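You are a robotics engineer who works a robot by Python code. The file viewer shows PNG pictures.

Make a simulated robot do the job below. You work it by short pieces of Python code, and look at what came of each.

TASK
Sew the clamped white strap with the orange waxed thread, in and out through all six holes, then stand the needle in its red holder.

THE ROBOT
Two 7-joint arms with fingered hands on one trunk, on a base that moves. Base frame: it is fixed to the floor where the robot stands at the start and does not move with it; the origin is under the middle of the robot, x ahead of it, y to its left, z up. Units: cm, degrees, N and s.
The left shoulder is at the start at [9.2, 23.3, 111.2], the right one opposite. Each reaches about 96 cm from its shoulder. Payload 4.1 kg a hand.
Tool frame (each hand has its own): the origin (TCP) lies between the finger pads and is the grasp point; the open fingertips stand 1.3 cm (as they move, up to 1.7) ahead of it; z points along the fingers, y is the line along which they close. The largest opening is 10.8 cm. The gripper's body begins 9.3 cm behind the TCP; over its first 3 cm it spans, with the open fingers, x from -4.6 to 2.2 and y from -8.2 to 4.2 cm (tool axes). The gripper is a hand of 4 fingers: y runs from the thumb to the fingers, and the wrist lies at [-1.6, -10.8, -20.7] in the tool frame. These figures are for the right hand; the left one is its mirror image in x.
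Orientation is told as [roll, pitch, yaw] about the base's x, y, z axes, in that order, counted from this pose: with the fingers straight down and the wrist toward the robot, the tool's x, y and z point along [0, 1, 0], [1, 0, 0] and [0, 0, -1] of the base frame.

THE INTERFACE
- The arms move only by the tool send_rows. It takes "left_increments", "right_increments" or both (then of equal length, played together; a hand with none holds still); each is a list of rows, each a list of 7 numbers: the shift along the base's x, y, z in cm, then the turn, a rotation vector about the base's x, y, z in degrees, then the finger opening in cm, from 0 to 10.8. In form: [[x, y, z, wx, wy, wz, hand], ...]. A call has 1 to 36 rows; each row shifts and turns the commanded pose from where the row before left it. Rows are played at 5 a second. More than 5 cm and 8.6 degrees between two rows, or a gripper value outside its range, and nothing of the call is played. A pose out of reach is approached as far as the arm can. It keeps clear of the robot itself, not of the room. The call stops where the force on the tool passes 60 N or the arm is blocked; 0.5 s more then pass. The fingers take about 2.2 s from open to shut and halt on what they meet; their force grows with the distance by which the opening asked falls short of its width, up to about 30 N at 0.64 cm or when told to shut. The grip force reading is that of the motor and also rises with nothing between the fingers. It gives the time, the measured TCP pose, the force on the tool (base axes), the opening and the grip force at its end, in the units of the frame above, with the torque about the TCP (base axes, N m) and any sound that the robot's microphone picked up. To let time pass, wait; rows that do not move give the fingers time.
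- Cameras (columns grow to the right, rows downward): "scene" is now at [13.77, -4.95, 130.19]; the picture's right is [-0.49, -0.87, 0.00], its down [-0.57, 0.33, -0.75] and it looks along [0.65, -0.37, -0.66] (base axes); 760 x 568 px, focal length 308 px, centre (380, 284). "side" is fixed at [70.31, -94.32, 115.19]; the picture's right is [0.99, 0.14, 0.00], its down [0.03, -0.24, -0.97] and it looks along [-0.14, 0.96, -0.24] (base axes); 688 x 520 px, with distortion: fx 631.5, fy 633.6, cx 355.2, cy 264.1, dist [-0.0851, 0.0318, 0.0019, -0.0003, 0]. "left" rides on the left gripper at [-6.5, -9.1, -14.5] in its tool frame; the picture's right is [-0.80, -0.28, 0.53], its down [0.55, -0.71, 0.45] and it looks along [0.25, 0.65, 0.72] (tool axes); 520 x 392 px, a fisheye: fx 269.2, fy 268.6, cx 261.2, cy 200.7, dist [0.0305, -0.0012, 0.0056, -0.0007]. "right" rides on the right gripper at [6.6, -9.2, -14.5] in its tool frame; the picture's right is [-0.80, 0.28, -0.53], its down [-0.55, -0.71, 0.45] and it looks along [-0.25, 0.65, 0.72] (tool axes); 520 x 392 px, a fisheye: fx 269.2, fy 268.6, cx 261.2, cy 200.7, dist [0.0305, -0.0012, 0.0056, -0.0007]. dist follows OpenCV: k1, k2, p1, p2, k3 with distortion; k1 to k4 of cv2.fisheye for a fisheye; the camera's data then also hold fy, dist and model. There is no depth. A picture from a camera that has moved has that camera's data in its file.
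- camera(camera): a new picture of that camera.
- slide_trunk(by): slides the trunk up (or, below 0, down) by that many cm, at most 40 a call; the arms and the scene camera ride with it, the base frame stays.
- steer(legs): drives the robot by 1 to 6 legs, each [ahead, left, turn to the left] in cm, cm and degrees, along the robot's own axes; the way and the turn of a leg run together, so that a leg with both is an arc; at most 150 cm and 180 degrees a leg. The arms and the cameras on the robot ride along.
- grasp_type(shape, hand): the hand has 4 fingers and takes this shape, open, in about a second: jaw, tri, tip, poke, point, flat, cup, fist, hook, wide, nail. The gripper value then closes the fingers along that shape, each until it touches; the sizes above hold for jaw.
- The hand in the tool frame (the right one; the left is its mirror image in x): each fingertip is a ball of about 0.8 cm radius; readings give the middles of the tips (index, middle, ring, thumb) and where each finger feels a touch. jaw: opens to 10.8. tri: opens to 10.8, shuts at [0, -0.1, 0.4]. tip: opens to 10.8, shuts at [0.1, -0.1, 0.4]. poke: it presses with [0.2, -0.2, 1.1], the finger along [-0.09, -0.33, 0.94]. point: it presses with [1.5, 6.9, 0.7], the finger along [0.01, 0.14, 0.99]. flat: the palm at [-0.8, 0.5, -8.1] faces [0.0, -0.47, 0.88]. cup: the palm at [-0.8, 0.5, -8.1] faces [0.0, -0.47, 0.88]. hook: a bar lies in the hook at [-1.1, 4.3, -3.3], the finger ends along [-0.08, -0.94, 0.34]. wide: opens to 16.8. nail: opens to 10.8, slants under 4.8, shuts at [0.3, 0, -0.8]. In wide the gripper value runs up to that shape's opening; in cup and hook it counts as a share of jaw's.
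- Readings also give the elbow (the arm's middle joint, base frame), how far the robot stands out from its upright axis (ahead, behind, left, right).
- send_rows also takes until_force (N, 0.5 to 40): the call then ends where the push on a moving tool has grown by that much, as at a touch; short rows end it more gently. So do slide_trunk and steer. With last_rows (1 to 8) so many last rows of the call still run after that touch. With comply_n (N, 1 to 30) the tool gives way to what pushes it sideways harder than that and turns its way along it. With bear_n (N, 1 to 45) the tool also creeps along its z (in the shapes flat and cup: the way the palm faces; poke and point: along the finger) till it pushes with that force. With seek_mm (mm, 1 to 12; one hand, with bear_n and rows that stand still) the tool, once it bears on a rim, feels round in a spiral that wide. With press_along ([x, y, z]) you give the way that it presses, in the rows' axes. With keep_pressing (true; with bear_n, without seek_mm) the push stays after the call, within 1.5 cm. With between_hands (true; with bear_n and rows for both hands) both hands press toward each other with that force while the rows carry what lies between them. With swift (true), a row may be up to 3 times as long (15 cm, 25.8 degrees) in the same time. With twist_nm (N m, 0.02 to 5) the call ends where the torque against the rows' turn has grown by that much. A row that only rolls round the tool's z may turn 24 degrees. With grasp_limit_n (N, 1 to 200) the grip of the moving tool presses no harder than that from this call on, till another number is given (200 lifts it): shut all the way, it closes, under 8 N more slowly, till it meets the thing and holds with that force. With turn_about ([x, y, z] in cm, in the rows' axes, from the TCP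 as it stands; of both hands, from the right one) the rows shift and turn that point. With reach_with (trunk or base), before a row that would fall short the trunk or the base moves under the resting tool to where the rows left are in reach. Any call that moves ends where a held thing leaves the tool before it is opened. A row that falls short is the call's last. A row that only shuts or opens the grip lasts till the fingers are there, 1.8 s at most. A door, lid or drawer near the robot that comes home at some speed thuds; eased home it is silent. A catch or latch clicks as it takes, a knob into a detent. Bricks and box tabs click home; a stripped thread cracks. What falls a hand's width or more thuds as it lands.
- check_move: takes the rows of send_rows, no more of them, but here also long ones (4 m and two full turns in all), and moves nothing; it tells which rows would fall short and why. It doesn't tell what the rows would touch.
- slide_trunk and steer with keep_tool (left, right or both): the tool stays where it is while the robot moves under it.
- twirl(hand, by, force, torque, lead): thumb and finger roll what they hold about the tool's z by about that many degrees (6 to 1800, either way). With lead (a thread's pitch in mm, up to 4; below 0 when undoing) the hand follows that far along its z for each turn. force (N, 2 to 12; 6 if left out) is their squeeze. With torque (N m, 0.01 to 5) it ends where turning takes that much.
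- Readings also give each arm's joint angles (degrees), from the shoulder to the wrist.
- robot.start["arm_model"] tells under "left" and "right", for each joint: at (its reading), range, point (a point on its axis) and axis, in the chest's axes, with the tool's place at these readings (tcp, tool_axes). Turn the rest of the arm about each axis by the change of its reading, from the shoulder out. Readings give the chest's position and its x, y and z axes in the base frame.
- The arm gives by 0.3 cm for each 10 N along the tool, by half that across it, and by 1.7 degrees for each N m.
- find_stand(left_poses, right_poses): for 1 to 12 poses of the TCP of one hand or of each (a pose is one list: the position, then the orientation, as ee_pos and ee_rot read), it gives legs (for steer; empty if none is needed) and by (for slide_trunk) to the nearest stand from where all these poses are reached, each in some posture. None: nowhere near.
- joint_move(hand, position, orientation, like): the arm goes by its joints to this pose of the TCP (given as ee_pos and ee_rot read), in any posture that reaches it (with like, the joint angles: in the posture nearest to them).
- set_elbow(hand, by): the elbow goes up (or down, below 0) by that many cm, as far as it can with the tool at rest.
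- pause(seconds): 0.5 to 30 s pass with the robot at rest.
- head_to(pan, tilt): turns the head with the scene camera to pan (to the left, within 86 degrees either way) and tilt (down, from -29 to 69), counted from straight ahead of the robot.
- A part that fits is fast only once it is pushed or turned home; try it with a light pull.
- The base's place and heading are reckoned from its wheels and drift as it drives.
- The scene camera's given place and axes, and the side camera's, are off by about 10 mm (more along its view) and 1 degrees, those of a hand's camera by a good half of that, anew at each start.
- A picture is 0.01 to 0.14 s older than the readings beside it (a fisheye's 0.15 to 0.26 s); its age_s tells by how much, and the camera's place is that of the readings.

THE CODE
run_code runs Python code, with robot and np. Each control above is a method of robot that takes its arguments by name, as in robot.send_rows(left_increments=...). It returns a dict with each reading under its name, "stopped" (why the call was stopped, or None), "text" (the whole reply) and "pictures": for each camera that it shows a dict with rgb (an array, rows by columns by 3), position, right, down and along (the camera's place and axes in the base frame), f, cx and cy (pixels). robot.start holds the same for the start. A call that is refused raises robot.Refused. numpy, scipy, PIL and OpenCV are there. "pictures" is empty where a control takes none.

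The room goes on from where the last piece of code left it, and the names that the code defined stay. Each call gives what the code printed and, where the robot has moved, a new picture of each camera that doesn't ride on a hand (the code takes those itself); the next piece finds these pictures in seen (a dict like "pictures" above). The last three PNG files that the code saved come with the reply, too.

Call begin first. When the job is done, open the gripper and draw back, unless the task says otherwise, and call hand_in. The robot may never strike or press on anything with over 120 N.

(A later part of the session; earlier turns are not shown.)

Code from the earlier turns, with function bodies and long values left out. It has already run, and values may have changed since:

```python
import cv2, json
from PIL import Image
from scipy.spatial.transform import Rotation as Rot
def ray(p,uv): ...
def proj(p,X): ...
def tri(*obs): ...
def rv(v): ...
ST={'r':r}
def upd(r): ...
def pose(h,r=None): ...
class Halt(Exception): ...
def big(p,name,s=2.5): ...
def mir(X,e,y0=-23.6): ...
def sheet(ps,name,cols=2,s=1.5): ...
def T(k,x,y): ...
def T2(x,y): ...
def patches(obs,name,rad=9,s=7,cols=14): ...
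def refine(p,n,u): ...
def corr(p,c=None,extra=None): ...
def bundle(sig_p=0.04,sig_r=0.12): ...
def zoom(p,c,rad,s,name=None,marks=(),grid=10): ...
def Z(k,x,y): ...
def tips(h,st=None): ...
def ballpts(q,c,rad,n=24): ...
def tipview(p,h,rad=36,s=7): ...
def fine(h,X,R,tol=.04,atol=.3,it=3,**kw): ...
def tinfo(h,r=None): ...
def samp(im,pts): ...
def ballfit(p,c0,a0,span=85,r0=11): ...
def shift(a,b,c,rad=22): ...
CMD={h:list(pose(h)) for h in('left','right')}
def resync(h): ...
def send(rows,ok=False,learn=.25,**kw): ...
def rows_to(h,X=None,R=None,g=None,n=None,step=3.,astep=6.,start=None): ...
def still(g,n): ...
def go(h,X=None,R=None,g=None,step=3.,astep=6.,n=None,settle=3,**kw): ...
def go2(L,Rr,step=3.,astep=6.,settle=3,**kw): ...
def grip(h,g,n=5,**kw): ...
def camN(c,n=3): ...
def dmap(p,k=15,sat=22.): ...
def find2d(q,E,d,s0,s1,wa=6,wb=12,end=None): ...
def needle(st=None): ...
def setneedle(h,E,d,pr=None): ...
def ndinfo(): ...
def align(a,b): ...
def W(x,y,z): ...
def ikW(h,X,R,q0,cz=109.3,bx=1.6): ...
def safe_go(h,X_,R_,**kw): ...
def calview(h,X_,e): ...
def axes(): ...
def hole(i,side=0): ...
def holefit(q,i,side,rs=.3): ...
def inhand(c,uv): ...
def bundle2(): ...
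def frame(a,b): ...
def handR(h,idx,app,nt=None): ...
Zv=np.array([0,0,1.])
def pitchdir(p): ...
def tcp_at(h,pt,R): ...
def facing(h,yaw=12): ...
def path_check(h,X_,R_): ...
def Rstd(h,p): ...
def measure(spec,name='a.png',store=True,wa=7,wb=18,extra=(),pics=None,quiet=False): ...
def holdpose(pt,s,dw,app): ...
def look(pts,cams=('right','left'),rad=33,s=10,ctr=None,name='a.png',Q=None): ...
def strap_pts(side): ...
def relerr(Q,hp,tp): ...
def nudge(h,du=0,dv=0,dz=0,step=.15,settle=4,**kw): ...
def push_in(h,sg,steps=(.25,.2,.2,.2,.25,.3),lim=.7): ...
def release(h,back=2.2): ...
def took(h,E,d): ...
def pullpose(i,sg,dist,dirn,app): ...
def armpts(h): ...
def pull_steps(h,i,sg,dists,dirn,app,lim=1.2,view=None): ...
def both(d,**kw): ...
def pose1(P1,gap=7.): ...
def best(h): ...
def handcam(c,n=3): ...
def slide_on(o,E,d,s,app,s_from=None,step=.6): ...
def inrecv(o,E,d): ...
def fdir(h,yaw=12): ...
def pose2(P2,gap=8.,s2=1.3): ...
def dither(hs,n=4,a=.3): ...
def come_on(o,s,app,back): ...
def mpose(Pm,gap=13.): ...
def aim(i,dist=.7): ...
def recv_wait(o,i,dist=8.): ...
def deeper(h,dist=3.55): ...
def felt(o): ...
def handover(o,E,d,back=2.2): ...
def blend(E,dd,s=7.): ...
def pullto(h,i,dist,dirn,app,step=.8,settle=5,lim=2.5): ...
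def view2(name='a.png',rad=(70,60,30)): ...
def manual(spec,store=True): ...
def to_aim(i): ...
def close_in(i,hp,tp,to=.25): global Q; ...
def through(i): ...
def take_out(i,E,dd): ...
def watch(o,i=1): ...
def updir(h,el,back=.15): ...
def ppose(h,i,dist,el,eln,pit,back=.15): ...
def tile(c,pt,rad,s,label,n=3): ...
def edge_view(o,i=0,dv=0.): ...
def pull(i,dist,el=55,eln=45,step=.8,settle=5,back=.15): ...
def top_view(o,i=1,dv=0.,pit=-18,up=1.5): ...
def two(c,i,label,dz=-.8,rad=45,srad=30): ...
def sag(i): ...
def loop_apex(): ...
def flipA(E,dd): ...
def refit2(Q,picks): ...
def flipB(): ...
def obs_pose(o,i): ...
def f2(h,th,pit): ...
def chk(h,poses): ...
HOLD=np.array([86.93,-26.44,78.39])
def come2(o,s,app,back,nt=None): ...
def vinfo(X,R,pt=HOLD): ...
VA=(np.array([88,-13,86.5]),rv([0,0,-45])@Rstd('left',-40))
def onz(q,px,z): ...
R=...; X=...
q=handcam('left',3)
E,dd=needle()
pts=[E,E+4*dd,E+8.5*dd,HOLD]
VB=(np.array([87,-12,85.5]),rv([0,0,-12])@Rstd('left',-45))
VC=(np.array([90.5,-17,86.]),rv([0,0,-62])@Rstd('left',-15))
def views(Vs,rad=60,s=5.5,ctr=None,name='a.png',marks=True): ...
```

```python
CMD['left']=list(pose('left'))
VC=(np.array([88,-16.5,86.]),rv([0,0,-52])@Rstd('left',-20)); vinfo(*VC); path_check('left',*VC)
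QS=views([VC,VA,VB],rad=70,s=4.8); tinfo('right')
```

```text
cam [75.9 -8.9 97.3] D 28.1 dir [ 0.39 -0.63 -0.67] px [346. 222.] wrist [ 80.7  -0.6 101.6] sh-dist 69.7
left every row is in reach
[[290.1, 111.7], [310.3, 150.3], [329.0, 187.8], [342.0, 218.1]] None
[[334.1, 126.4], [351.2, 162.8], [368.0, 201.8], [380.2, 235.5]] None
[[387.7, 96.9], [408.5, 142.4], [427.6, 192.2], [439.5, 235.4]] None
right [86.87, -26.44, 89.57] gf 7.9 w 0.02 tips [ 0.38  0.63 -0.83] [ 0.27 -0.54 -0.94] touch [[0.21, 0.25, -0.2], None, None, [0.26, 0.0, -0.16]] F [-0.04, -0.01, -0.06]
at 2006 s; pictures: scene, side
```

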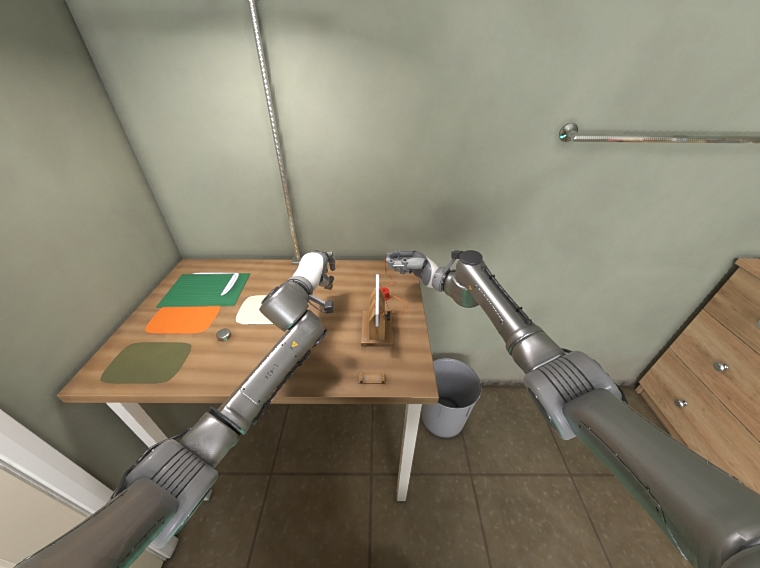

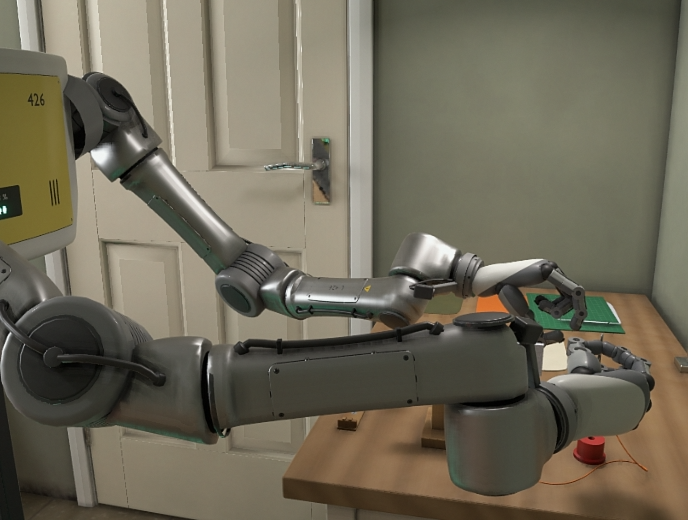

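```python
print(ST['r']['left_elbow'])
upd(robot.set_elbow(hand='left',by=12)); print(ST['r']['left_elbow'],ST['r']['left_joint angles'],pose('left')[0])
E,dd=needle(); pts=[E,E+4*dd,E+8.5*dd,HOLD]
for nm,ctr,rad in (('a.png',E+9.5*dd,40),('b.png',E+2*dd,40)):
    sheet([zoom(q,proj(q,ctr)[0],rad,8,marks=proj(q,pts)) for q in QS],nm,3,1)
```

```text
[35.54, 9.83, 85.54]
[41.82, 20.0, 97.77] [51.1, 40.2, -67.2, 73.2, -37.5, -29.4, 119.7] [ 86.71 -11.93  85.51]
at 2008 s; pictures: scene, side, a.png, b.png
```

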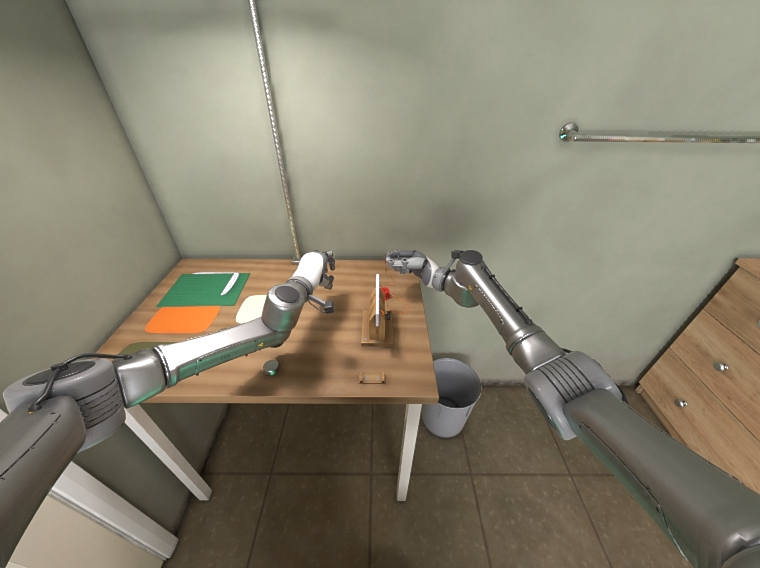

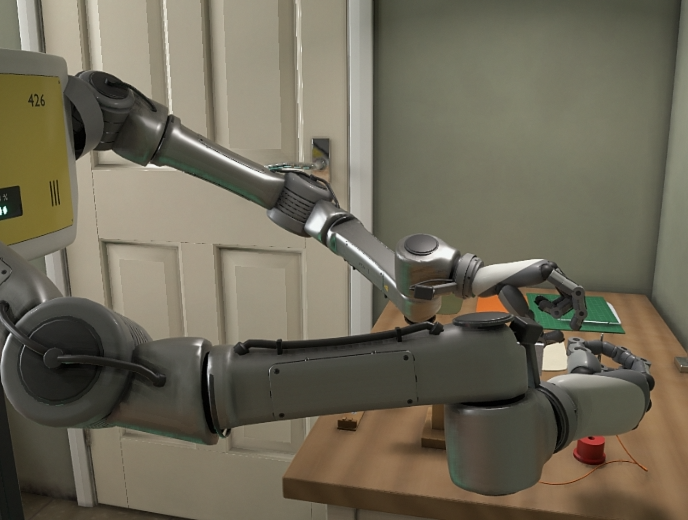

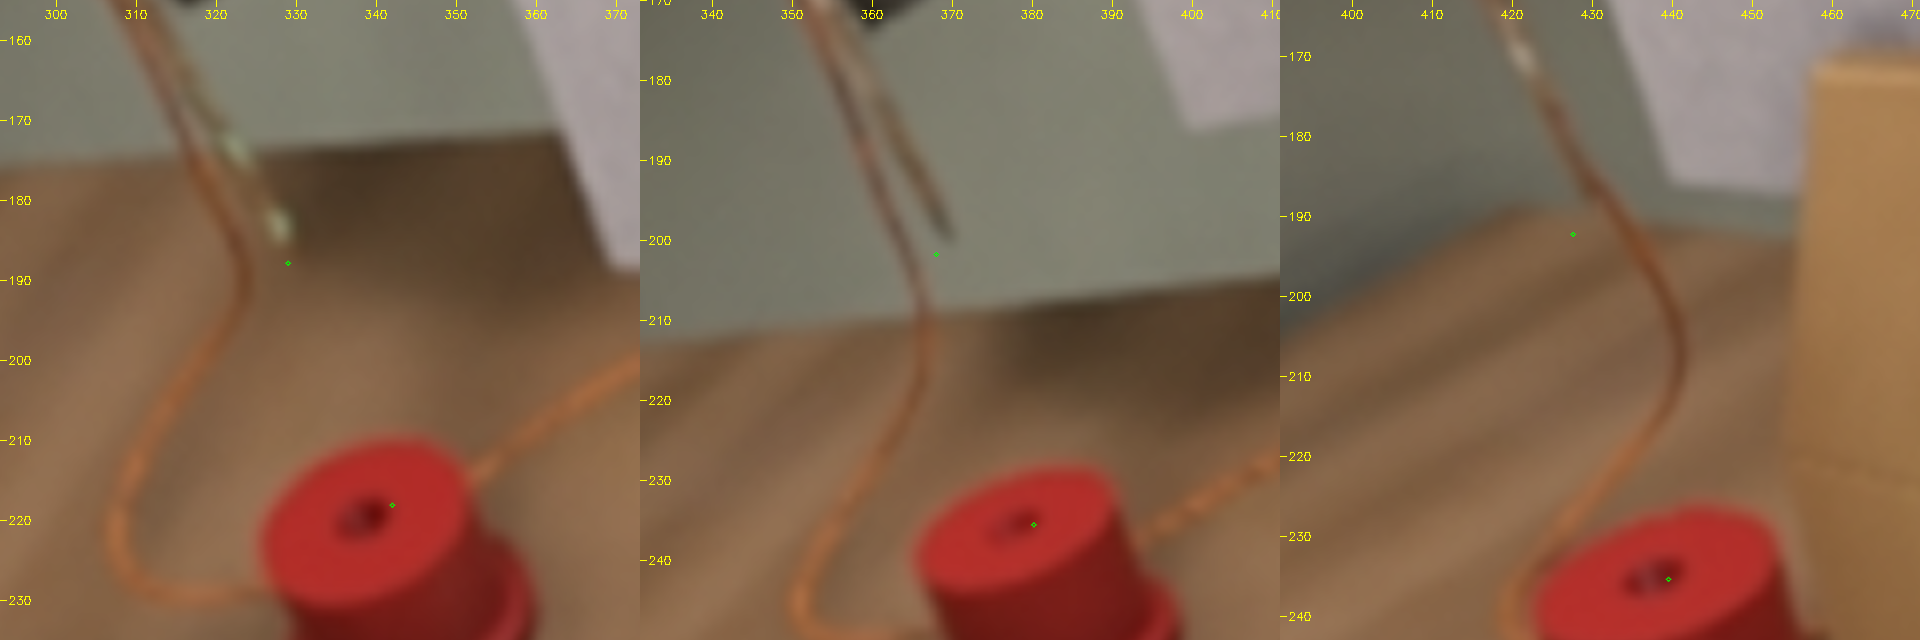

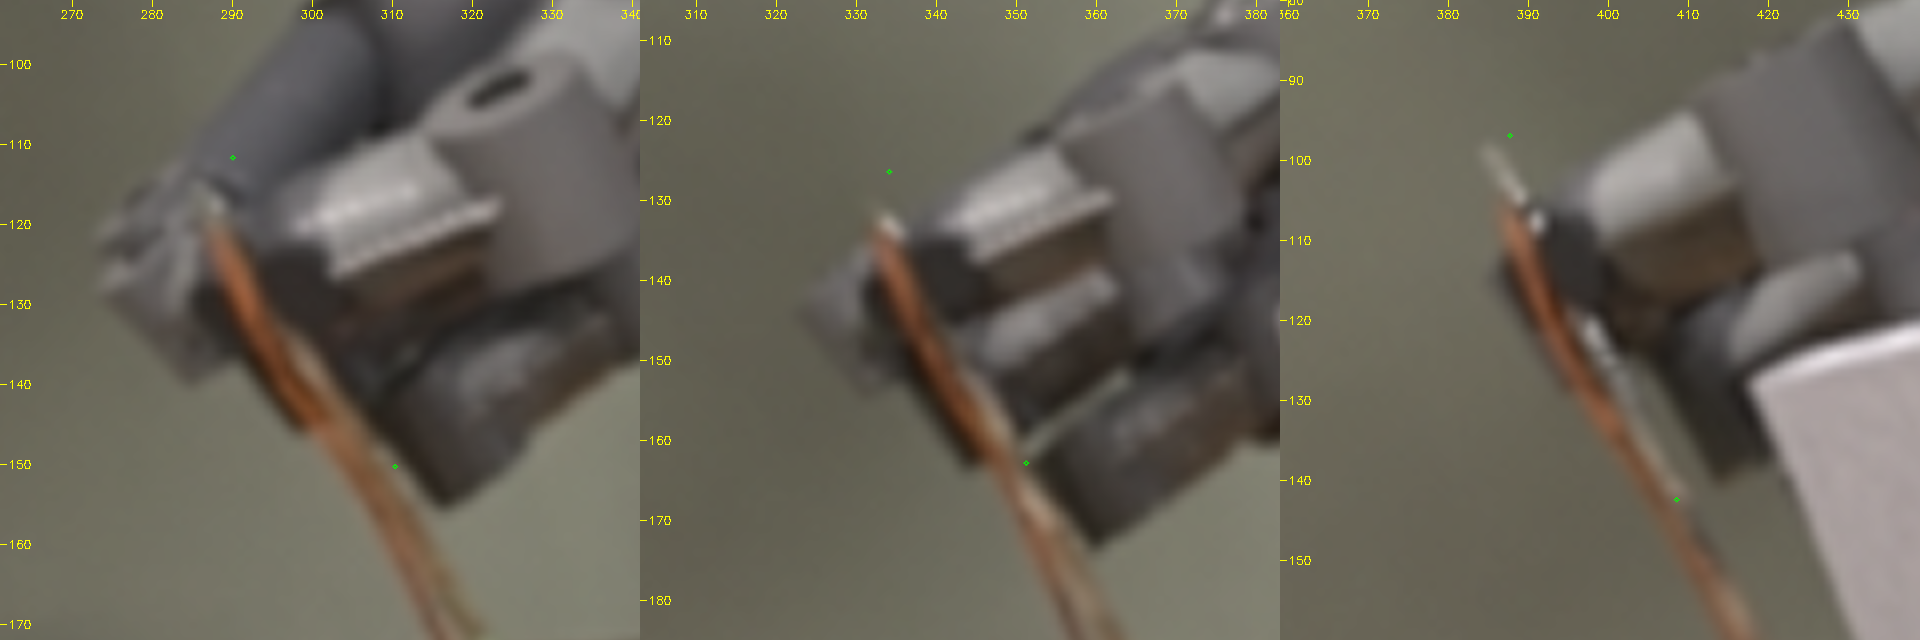

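```python
def rel3(QS,hp,others,H=None):
    """shift each camera so that the hole pixel meets H, then triangulate the other points"""
    if H is None: H,e=tri(*[(q,p) for q,p in zip(QS,hp)]); print('hole',H,e)
    Q2=[]
    for q,p in zip(QS,hp):
        c,d=ray(q,p); v=H-c; q2=dict(q); q2['position']=c+(v-d*(v@d)); Q2.append(q2)
    out=[]
    for pk in others:
        P_,e=tri(*[(q,p) for q,p in zip(Q2,pk) if p is not None]); out.append(P_); print('pt-hole',P_-H,'miss',e)
    return H,out,Q2
H,(T_,Ey),Q2=rel3(QS,[(338.3,219.9),(377.6,235.8),(437.7,235.2)],[[(329.3,186.2),(370,200.5),(430.7,189.5)],[(285,113.5),(331.0,129.0),(384.5,98)]])
d=T_-Ey; print(np.linalg.norm(d),d/np.linalg.norm(d)); E,dd=needle(); print('model',E-H,E+8.5*dd-H)
```

```text
hole [ 87.331 -26.455  78.282] [0.14  0.082 0.068]
pt-hole [-0.415 -0.511  4.248] miss [0.054 0.116 0.075]
pt-hole [ 0.051 -0.114 12.752] miss [0.119 0.152 0.074]
8.525639679425836 [-0.055 -0.047 -0.997]
model [-0.409 -0.151 12.776] [-0.432 -0.136  4.276]
at 2008 s; pictures: none, as the robot has not moved
```

```python
HOLD=H.copy(); d=d/np.linalg.norm(d); setneedle('right',T_-8.5*d,d); ndinfo()
DW=np.array([0,-.045,-1.]); DW/=np.linalg.norm(DW)
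X,R=holdpose(HOLD+[0,0,2],8.5,DW,fdir('right',0)); path_check('right',X,R); go('right',X,R,step=.5,astep=2,settle=2,until_force=3)
X,R=holdpose(HOLD+[0,0,.55],8.5,DW,fdir('right',0)); go('right',X,R,step=.3,astep=2,settle=6,until_force=2.5); tinfo('right')
for pt in [(-5.1,0,-14),(-5.1,0,-9),(-5.1,4,-9),(-5.1,-4,-9),(-1.6,-10.8,-20.7)]: print(pt,(X+R@np.array(pt)).round(1))
QS=views([VB,VA,VC],rad=26,s=12,ctr=HOLD+[0,0,1.]); tinfo('right'); print(ST['r']['left_elbow'])
```

```text
needle in right s=1.39 pinch [ 0.327  0.44  -0.178] dir [-0.982  0.137 -0.129] slopes y -8.0 z 7.5
right every row is in reach
right [86.98, -25.97, 85.64] gf 8.0 w 0.02 tips [ 0.38  0.63 -0.83] [ 0.27 -0.54 -0.94] touch [[0.23, 0.24, -0.2], None, None, [0.23, -0.02, -0.13]] F [0.11, -0.08, -0.13]
(-5.1, 0, -14) [ 85.1 -39.3  79.5]
(-5.1, 0, -9) [ 85.5 -34.4  79.9]
(-5.1, 4, -9) [ 89.4 -34.6  79.4]
(-5.1, -4, -9) [ 81.5 -34.1  80.4]
(-1.6, -10.8, -20.7) [ 74.3 -45.5  83.8]
[[400.2, 141.4], [419.6, 184.4], [436.8, 228.9], [438.4, 234.4]] None
[[344.7, 163.2], [360.8, 197.3], [376.0, 232.2], [377.9, 236.5]] None
[[303.2, 152.6], [320.8, 185.2], [336.7, 215.8], [338.6, 219.5]] None
right [86.9, -25.97, 85.7] gf 8.2 w 0.02 tips [ 0.38  0.63 -0.83] [ 0.27 -0.54 -0.94] touch [[0.19, 0.21, -0.14], None, None, [0.24, -0.05, -0.09]] F [0.11, 0.08, -0.18]
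[48.03, 8.99, 103.94]
at 2020 s; pictures: scene, side, a.png
```

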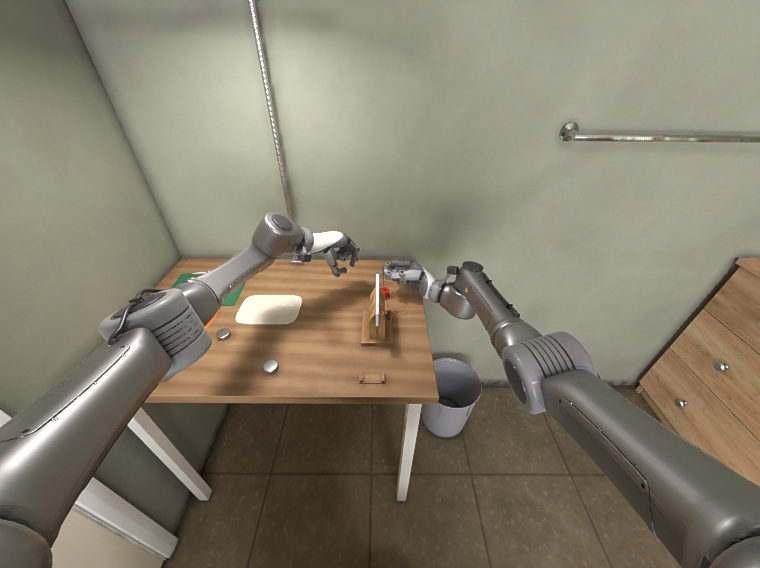

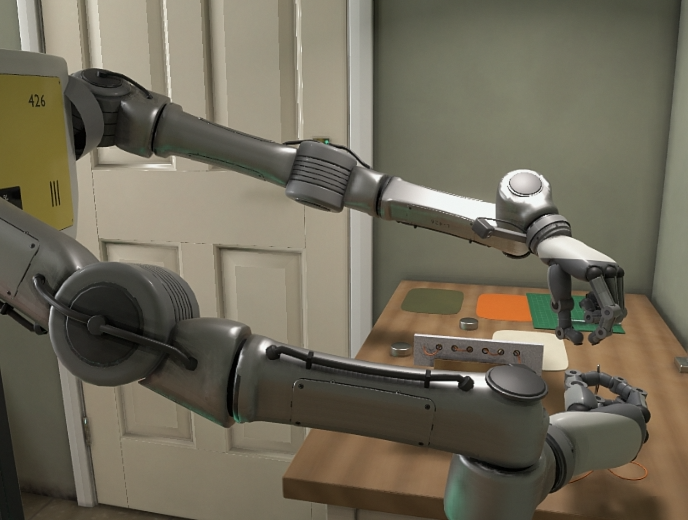

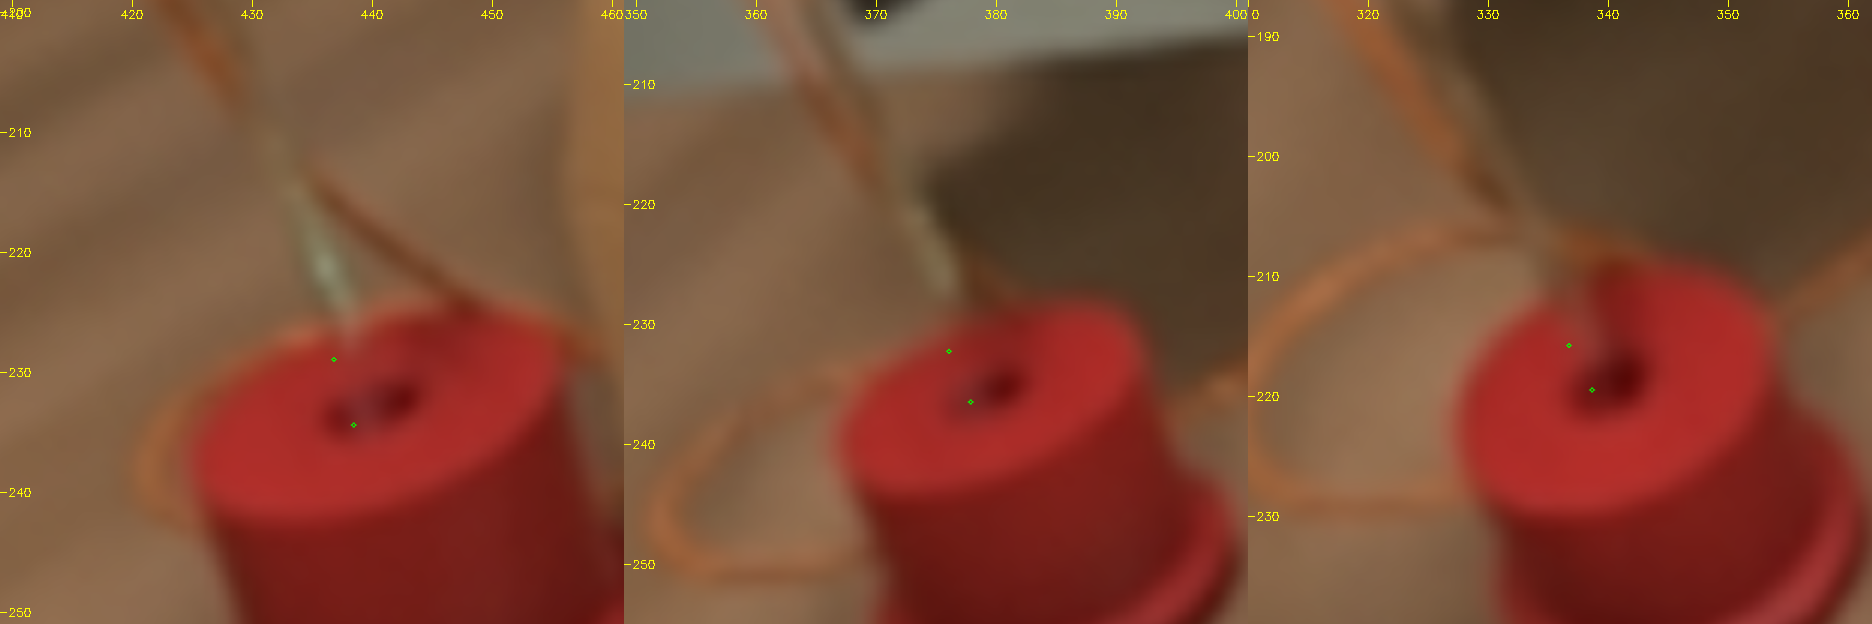

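```python
H,(T_,),Q2=rel3(QS,[(440,233.2),(379.2,235.7),(340,219)],[[(438.5,228.5),(377.3,231.5),(338.6,216.2)]],H=HOLD)
off=T_-HOLD; corr=-np.array([off[0],off[1],0]); print(corr)
if np.linalg.norm(corr)>.3: raise Halt()
go('right',CMD['right'][0]+.7*corr,None,settle=4)
r=grip('right',0,5); F0=np.array(r['right_mean force']); tot=0
for s_ in (.3,.25,.25,.25):
    r=go('right',CMD['right'][0]+s_*DW,None,step=.13,settle=5); F=np.array(r['right_mean force'])-F0; tot+=s_; print('down %.2f'%tot,F)
    if np.linalg.norm(F)>.95: print('RESISTANCE'); break
QS=views([VC,VB],rad=26,s=12,ctr=HOLD+[0,0,1.]); tinfo('right'); print(ST['r']['left_elbow'])
```

```text
pt-hole [-0.03   0.06   0.548] miss [0.032 0.056 0.034]
[ 0.03 -0.06 -0.  ]
down 0.30 [-0.01 -0.03  0.11]
down 0.55 [-0.23 -0.02 -0.19]
down 0.80 [-0.1  -0.26  0.07]
down 1.05 [ 0.28 -0.21  0.26]
Traceback (most recent call last):
  File "code190", line 9, in <module>
    QS=views([VC,VB],rad=26,s=12,ctr=HOLD+[0,0,1.]); tinfo('right'); print(ST['r']['left_elbow'])
  File "code185", line 7, in views
    go('left',*V,step=1,astep=4,settle=5,until_force=4); q=handcam('left',4); out.append(q)
                                                           ~~~~~~~^^^^^^^^^^
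  File "code82", line 19, in handcam
    return corr(p)
TypeError: 'numpy.ndarray' object is not callable
at 2031 s; pictures: scene, side
```

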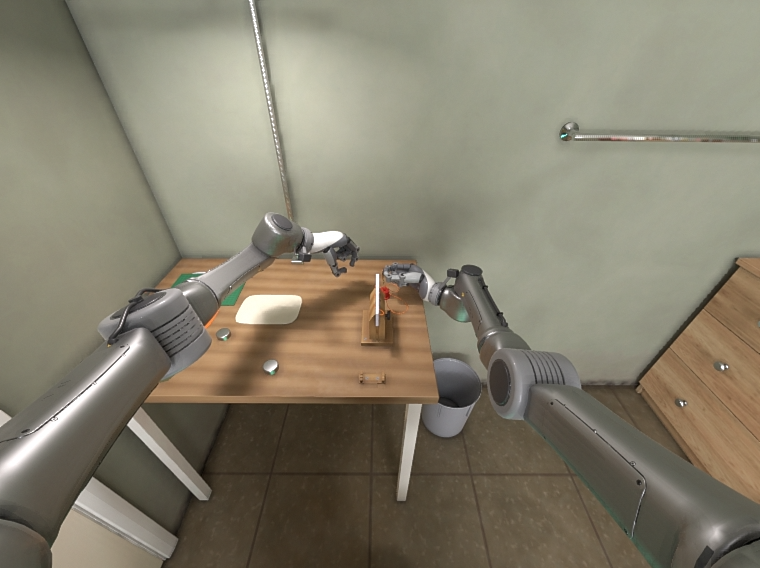

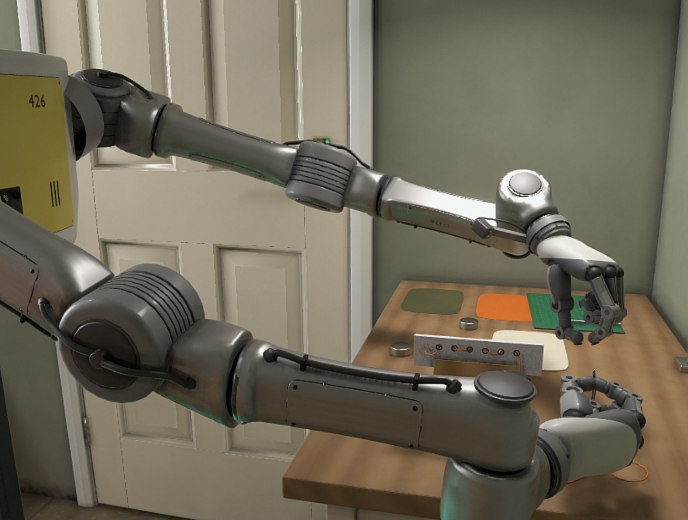

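```python
import linecache, re
srcs=[]
for k,v in list(linecache.cache.items()):
    if k.startswith('code') and len(v)==4:
        txt=''.join(v[2])
        for m_ in re.finditer(r'^def corr\(.*?(?=^\S)',txt+'\nX',re.S|re.M): srcs.append((k,m_.group(0)))
for k,s_ in srcs: print(k); print(s_)
print(ST['r']['right_elbow'],ST['r']['right_joint angles'])
```

```text
code10
[41.64, -43.75, 95.8] [57.2, 4.4, 19.8, 30.4, 86.5, -53.1, 3.3]
at 2031 s; pictures: none, as the robot has not moved
```

```python
exec(srcs[-1][1])
QS=views([VC,VB],rad=55,s=8,ctr=HOLD+[0,0,3.5]); tinfo('right'); print(ST['r']['left_elbow'],ST['r']['right_elbow'],ST['r']['right_joint angles'],ST['r']['chest position'])
q=handcam('scene',3); Image.fromarray(zoom(q,(425,305),60,8)).save('b.png')
```

```text
[[308.9, 160.0], [325.6, 191.4], [340.5, 220.8], [338.8, 219.4]] None
[[406.6, 151.9], [424.7, 194.4], [440.4, 237.9], [438.0, 235.1]] None
right [86.49, -25.89, 84.96] gf 8.2 w 0.02 tips [ 0.38  0.63 -0.83] [ 0.27 -0.54 -0.94] touch [[0.04, 0.14, -0.19], None, None, [0.58, -0.02, -0.11]] F [0.1, -0.31, 0.16]
[46.5, 19.22, 107.93] [41.09, -44.14, 95.64] [57.1, 4.4, 19.5, 30.8, 86.6, -53.0, 3.6] [1.93, -19.01, 113.92]
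at 2037 s; pictures: scene, side, a.png, b.png
```

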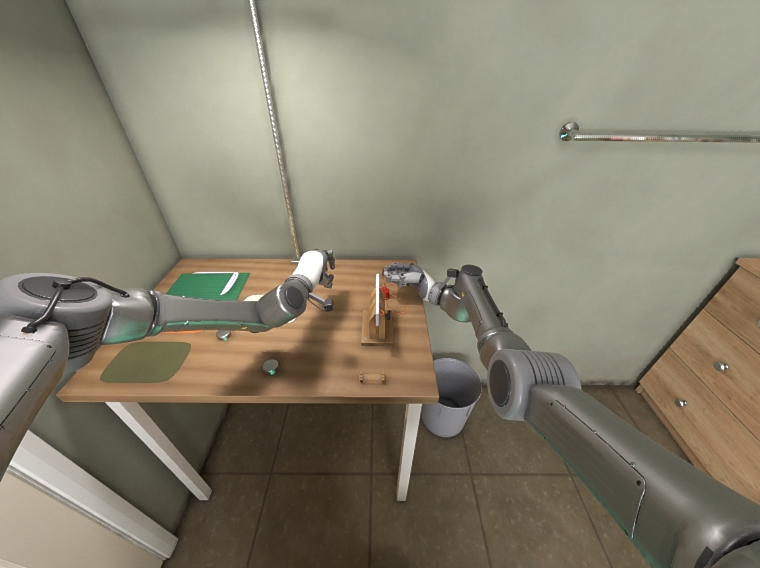

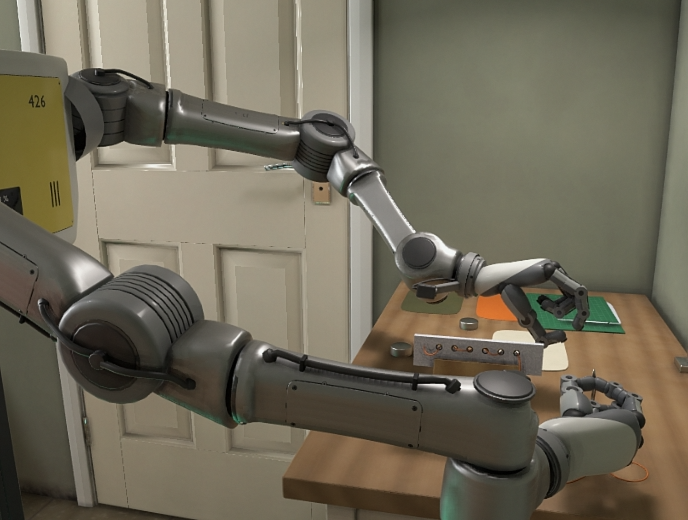

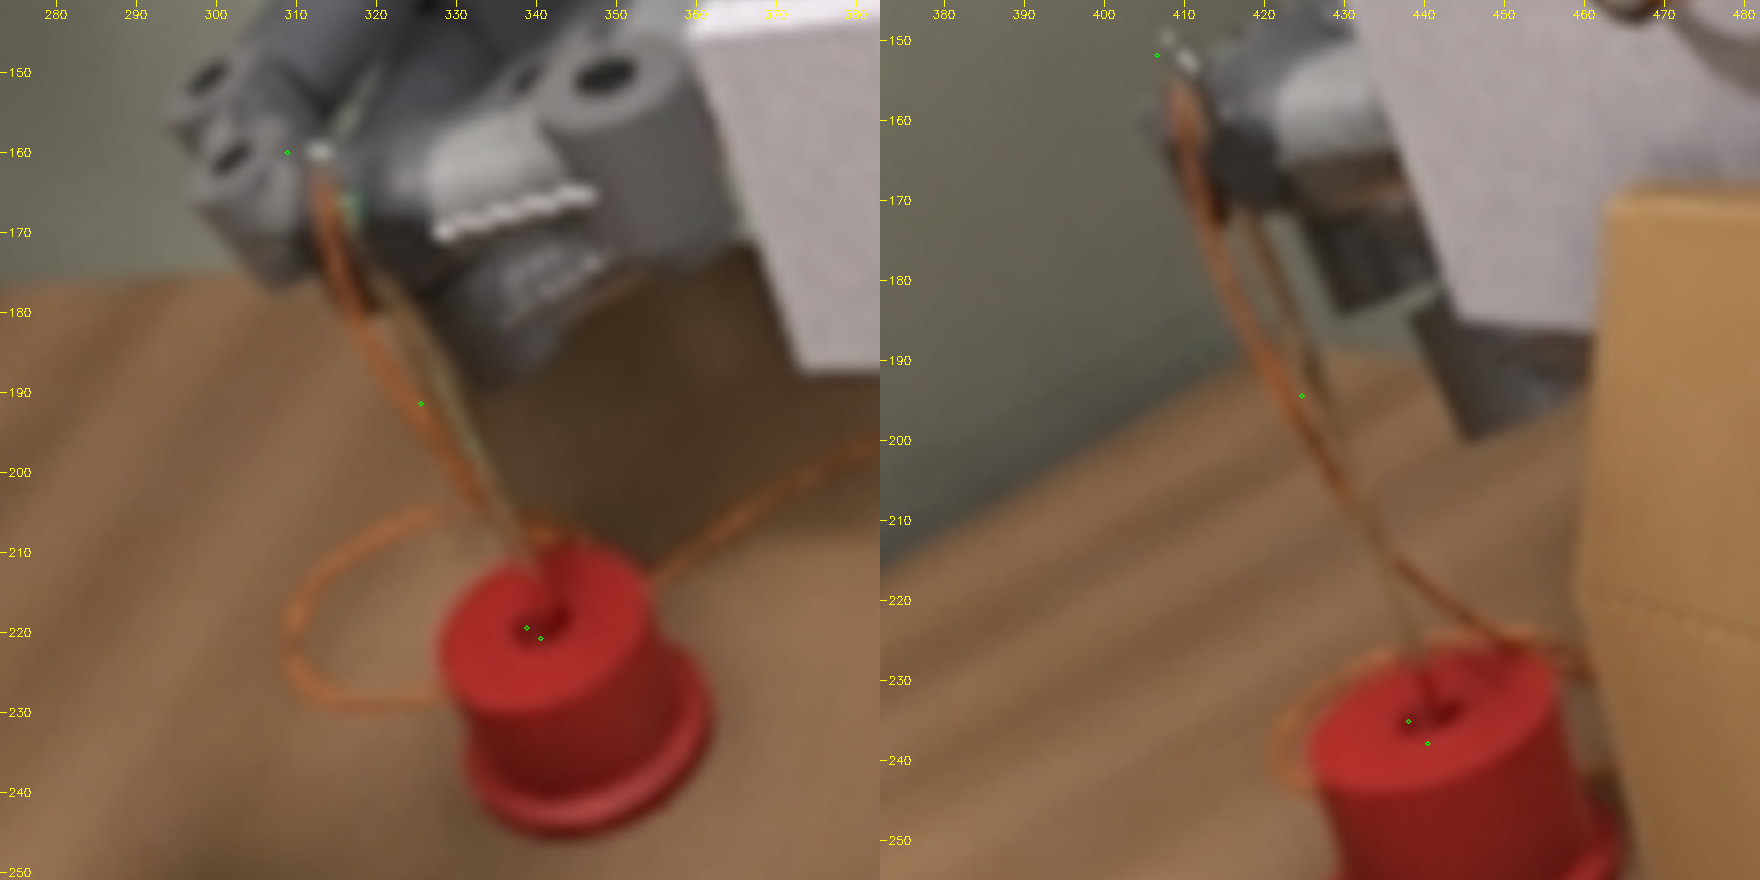

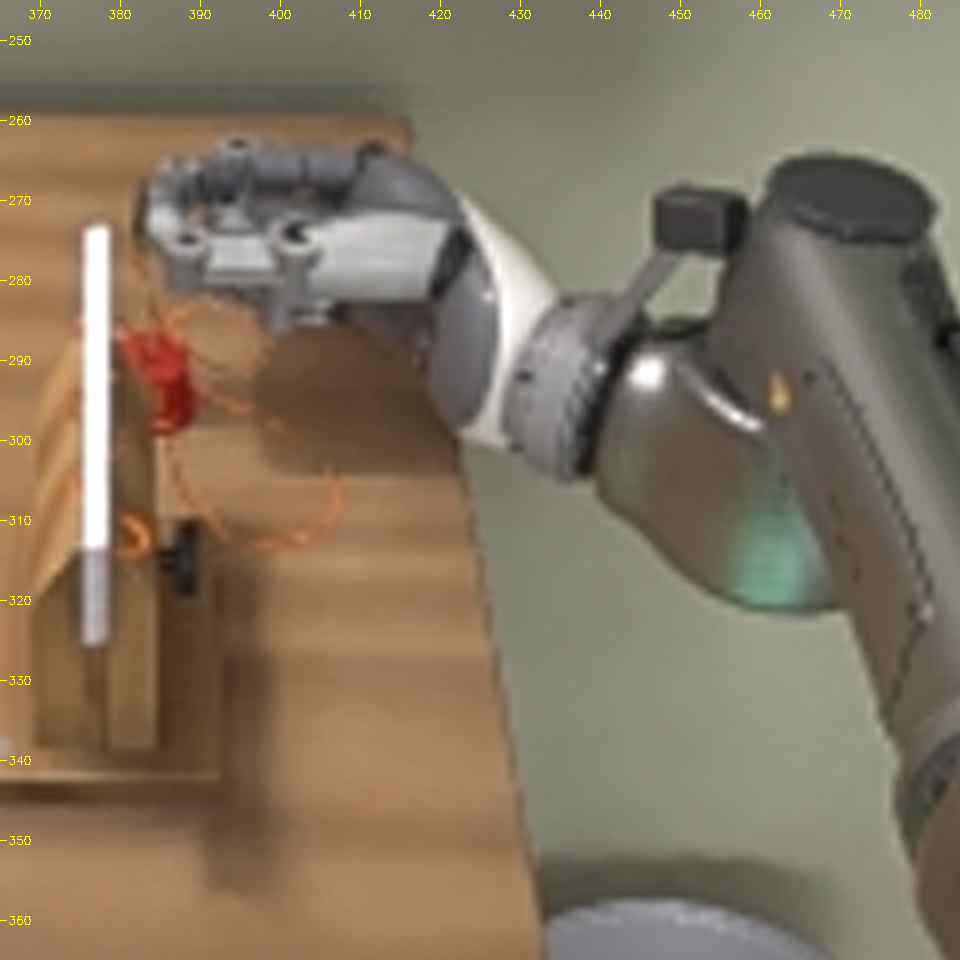

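```python
print('cmd',CMD['right'][0],'meas',pose('right')[0],Rot.from_matrix(pose('right')[1]@CMD['right'][1].T).as_rotvec(degrees=True))
Rkeep=CMD['right'][1].copy()
CMD['right']=list(pose('right'))
go('right',CMD['right'][0]+[-.1,0,1.5],None,step=.3,settle=3); tinfo('right')
go('left',CMD['left'][0]+[-2,1,4],None,step=1,settle=2)
r=robot.slide_trunk(by=-11,keep_tool='both'); upd(r); print(r['stopped'],r['chest position'],r['left_elbow'],r['right_elbow'],r['right_joint angles'],r['left_joint angles'])
print(pose('right')[0],CMD['right'][0],pose('left')[0],CMD['left'][0]); tinfo('right')
```

```text
cmd [ 86.809 -26.021  84.746] meas [ 86.49 -25.89  84.96] [0.078 0.046 0.012]
right [86.64, -25.96, 86.5] gf 7.4 w 0.02 tips [ 0.38  0.63 -0.83] [ 0.27 -0.54 -0.94] touch [[0.09, 0.19, -0.15], None, None, [0.36, 0.03, -0.06]] F [0.11, -0.15, 0.1]
None [1.82, -18.97, 102.97] [44.79, 23.21, 108.28] [39.54, -43.13, 81.16] [51.7, 2.8, 11.7, 62.1, 70.9, -53.2, 36.9] [85.6, 56.7, -104.5, 92.3, -19.0, -40.0, 137.0]
[ 86.5  -26.02  86.61] [ 86.453 -25.907  86.47 ] [ 85.01 -10.82  89.6 ] [ 85.001 -10.974  89.519]
right [86.5, -26.02, 86.61] gf 5.1 w 0.02 tips [ 0.36  0.64 -0.65] [ 0.27 -0.54 -0.94] touch [[0.25, 0.17, -0.19], None, None, [0.2, 0.07, -0.32]] F [-0.3, 0.4, -0.4]
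at 2044 s; pictures: scene, side
```

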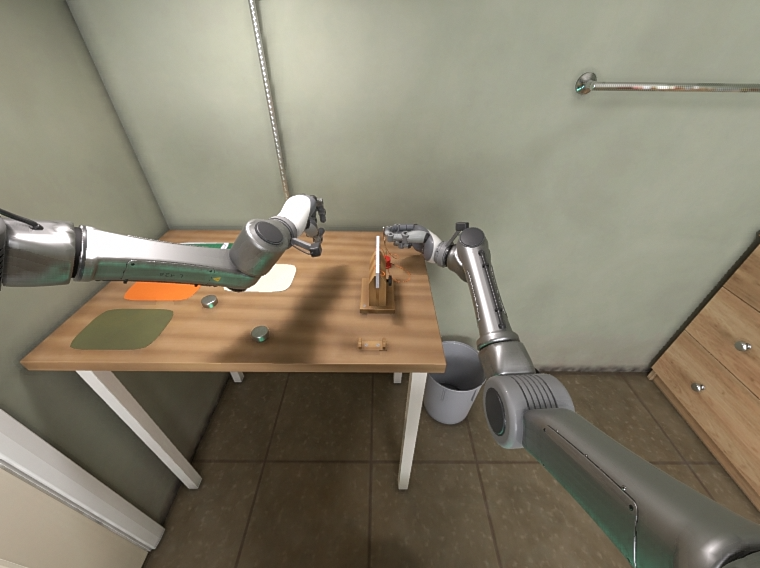

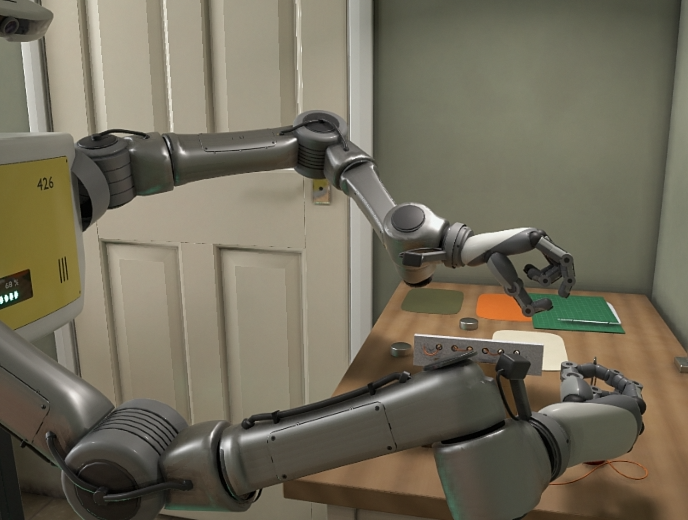

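```python
upd(robot.set_elbow(hand='right',by=5)); r=ST['r']; print(r['right_elbow'],r['right_joint angles'])
CMD['right']=list(pose('right')); CMD['left']=list(pose('left'))
dither(['right'],2); tinfo('right')
path_check('left',*VB)
QS=views([VB,VA,VC],rad=55,s=5.8,ctr=HOLD+[0,0,4.5]); tinfo('right'); print(ST['r']['left_elbow'],ST['r']['right_elbow'])
```

```text
[41.26, -34.42, 86.33] [63.2, -11.1, 51.0, 59.0, 44.8, -70.8, 23.1]
dither right [ 0.062  0.073 -0.125]
right [86.64, -25.9, 86.41] gf 5.1 w 0.02 tips [ 0.36  0.64 -0.65] [ 0.27 -0.54 -0.94] touch [[0.13, 0.22, -0.16], None, None, None] F [0.21, 0.32, 0.18]
left every row is in reach
[[398.5, 132.4], [418.5, 176.5], [436.2, 222.7], [437.8, 235.5]] None
[[343.7, 154.6], [360.4, 189.5], [376.4, 225.4], [378.1, 236.2]] None
[[302.7, 144.0], [320.9, 178.2], [337.3, 210.5], [338.8, 219.6]] None
right [86.64, -25.92, 86.41] gf 5.0 w 0.02 tips [ 0.36  0.64 -0.65] [ 0.27 -0.54 -0.94] touch [[0.14, 0.12, -0.12], None, None, None] F [0.16, 0.0, -0.2]
[49.07, 11.38, 99.48] [41.05, -35.32, 85.69]
at 2056 s; pictures: scene, side, a.png
```

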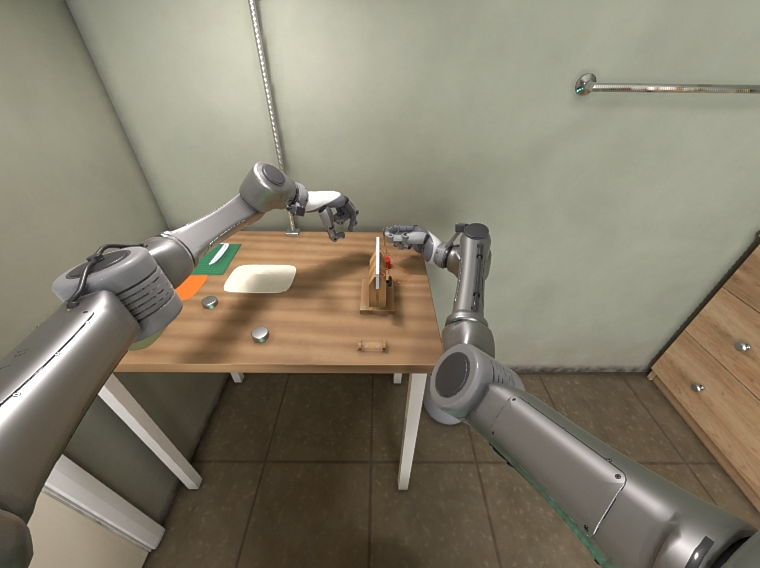

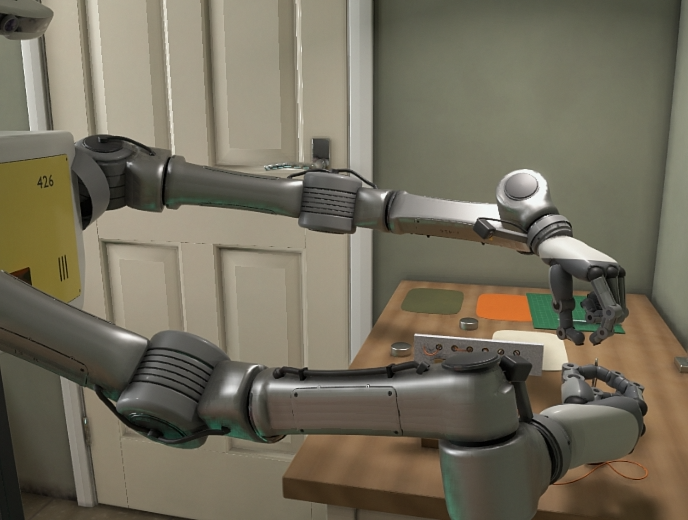

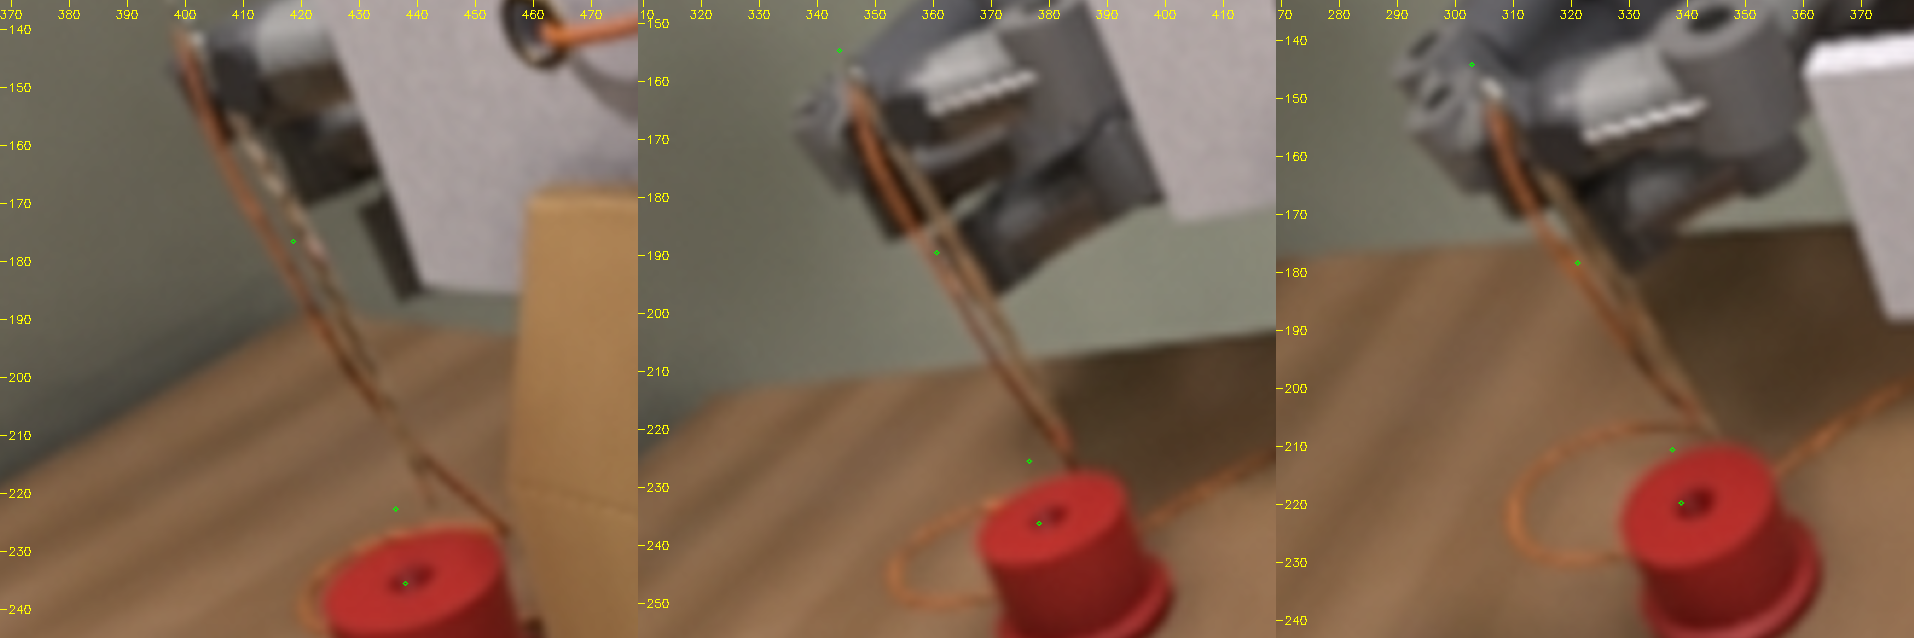

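```python
E,dd=needle()
sheet([zoom(q,proj(q,HOLD+[0,0,1.8])[0]+[4,0],26,12) for q in QS],'a.png',3,1)
sheet([zoom(q,proj(q,E+1.5*dd)[0]+[4,0],26,12) for q in QS],'b.png',3,1)
```

```text
at 2056 s; pictures: a.png, b.png
```

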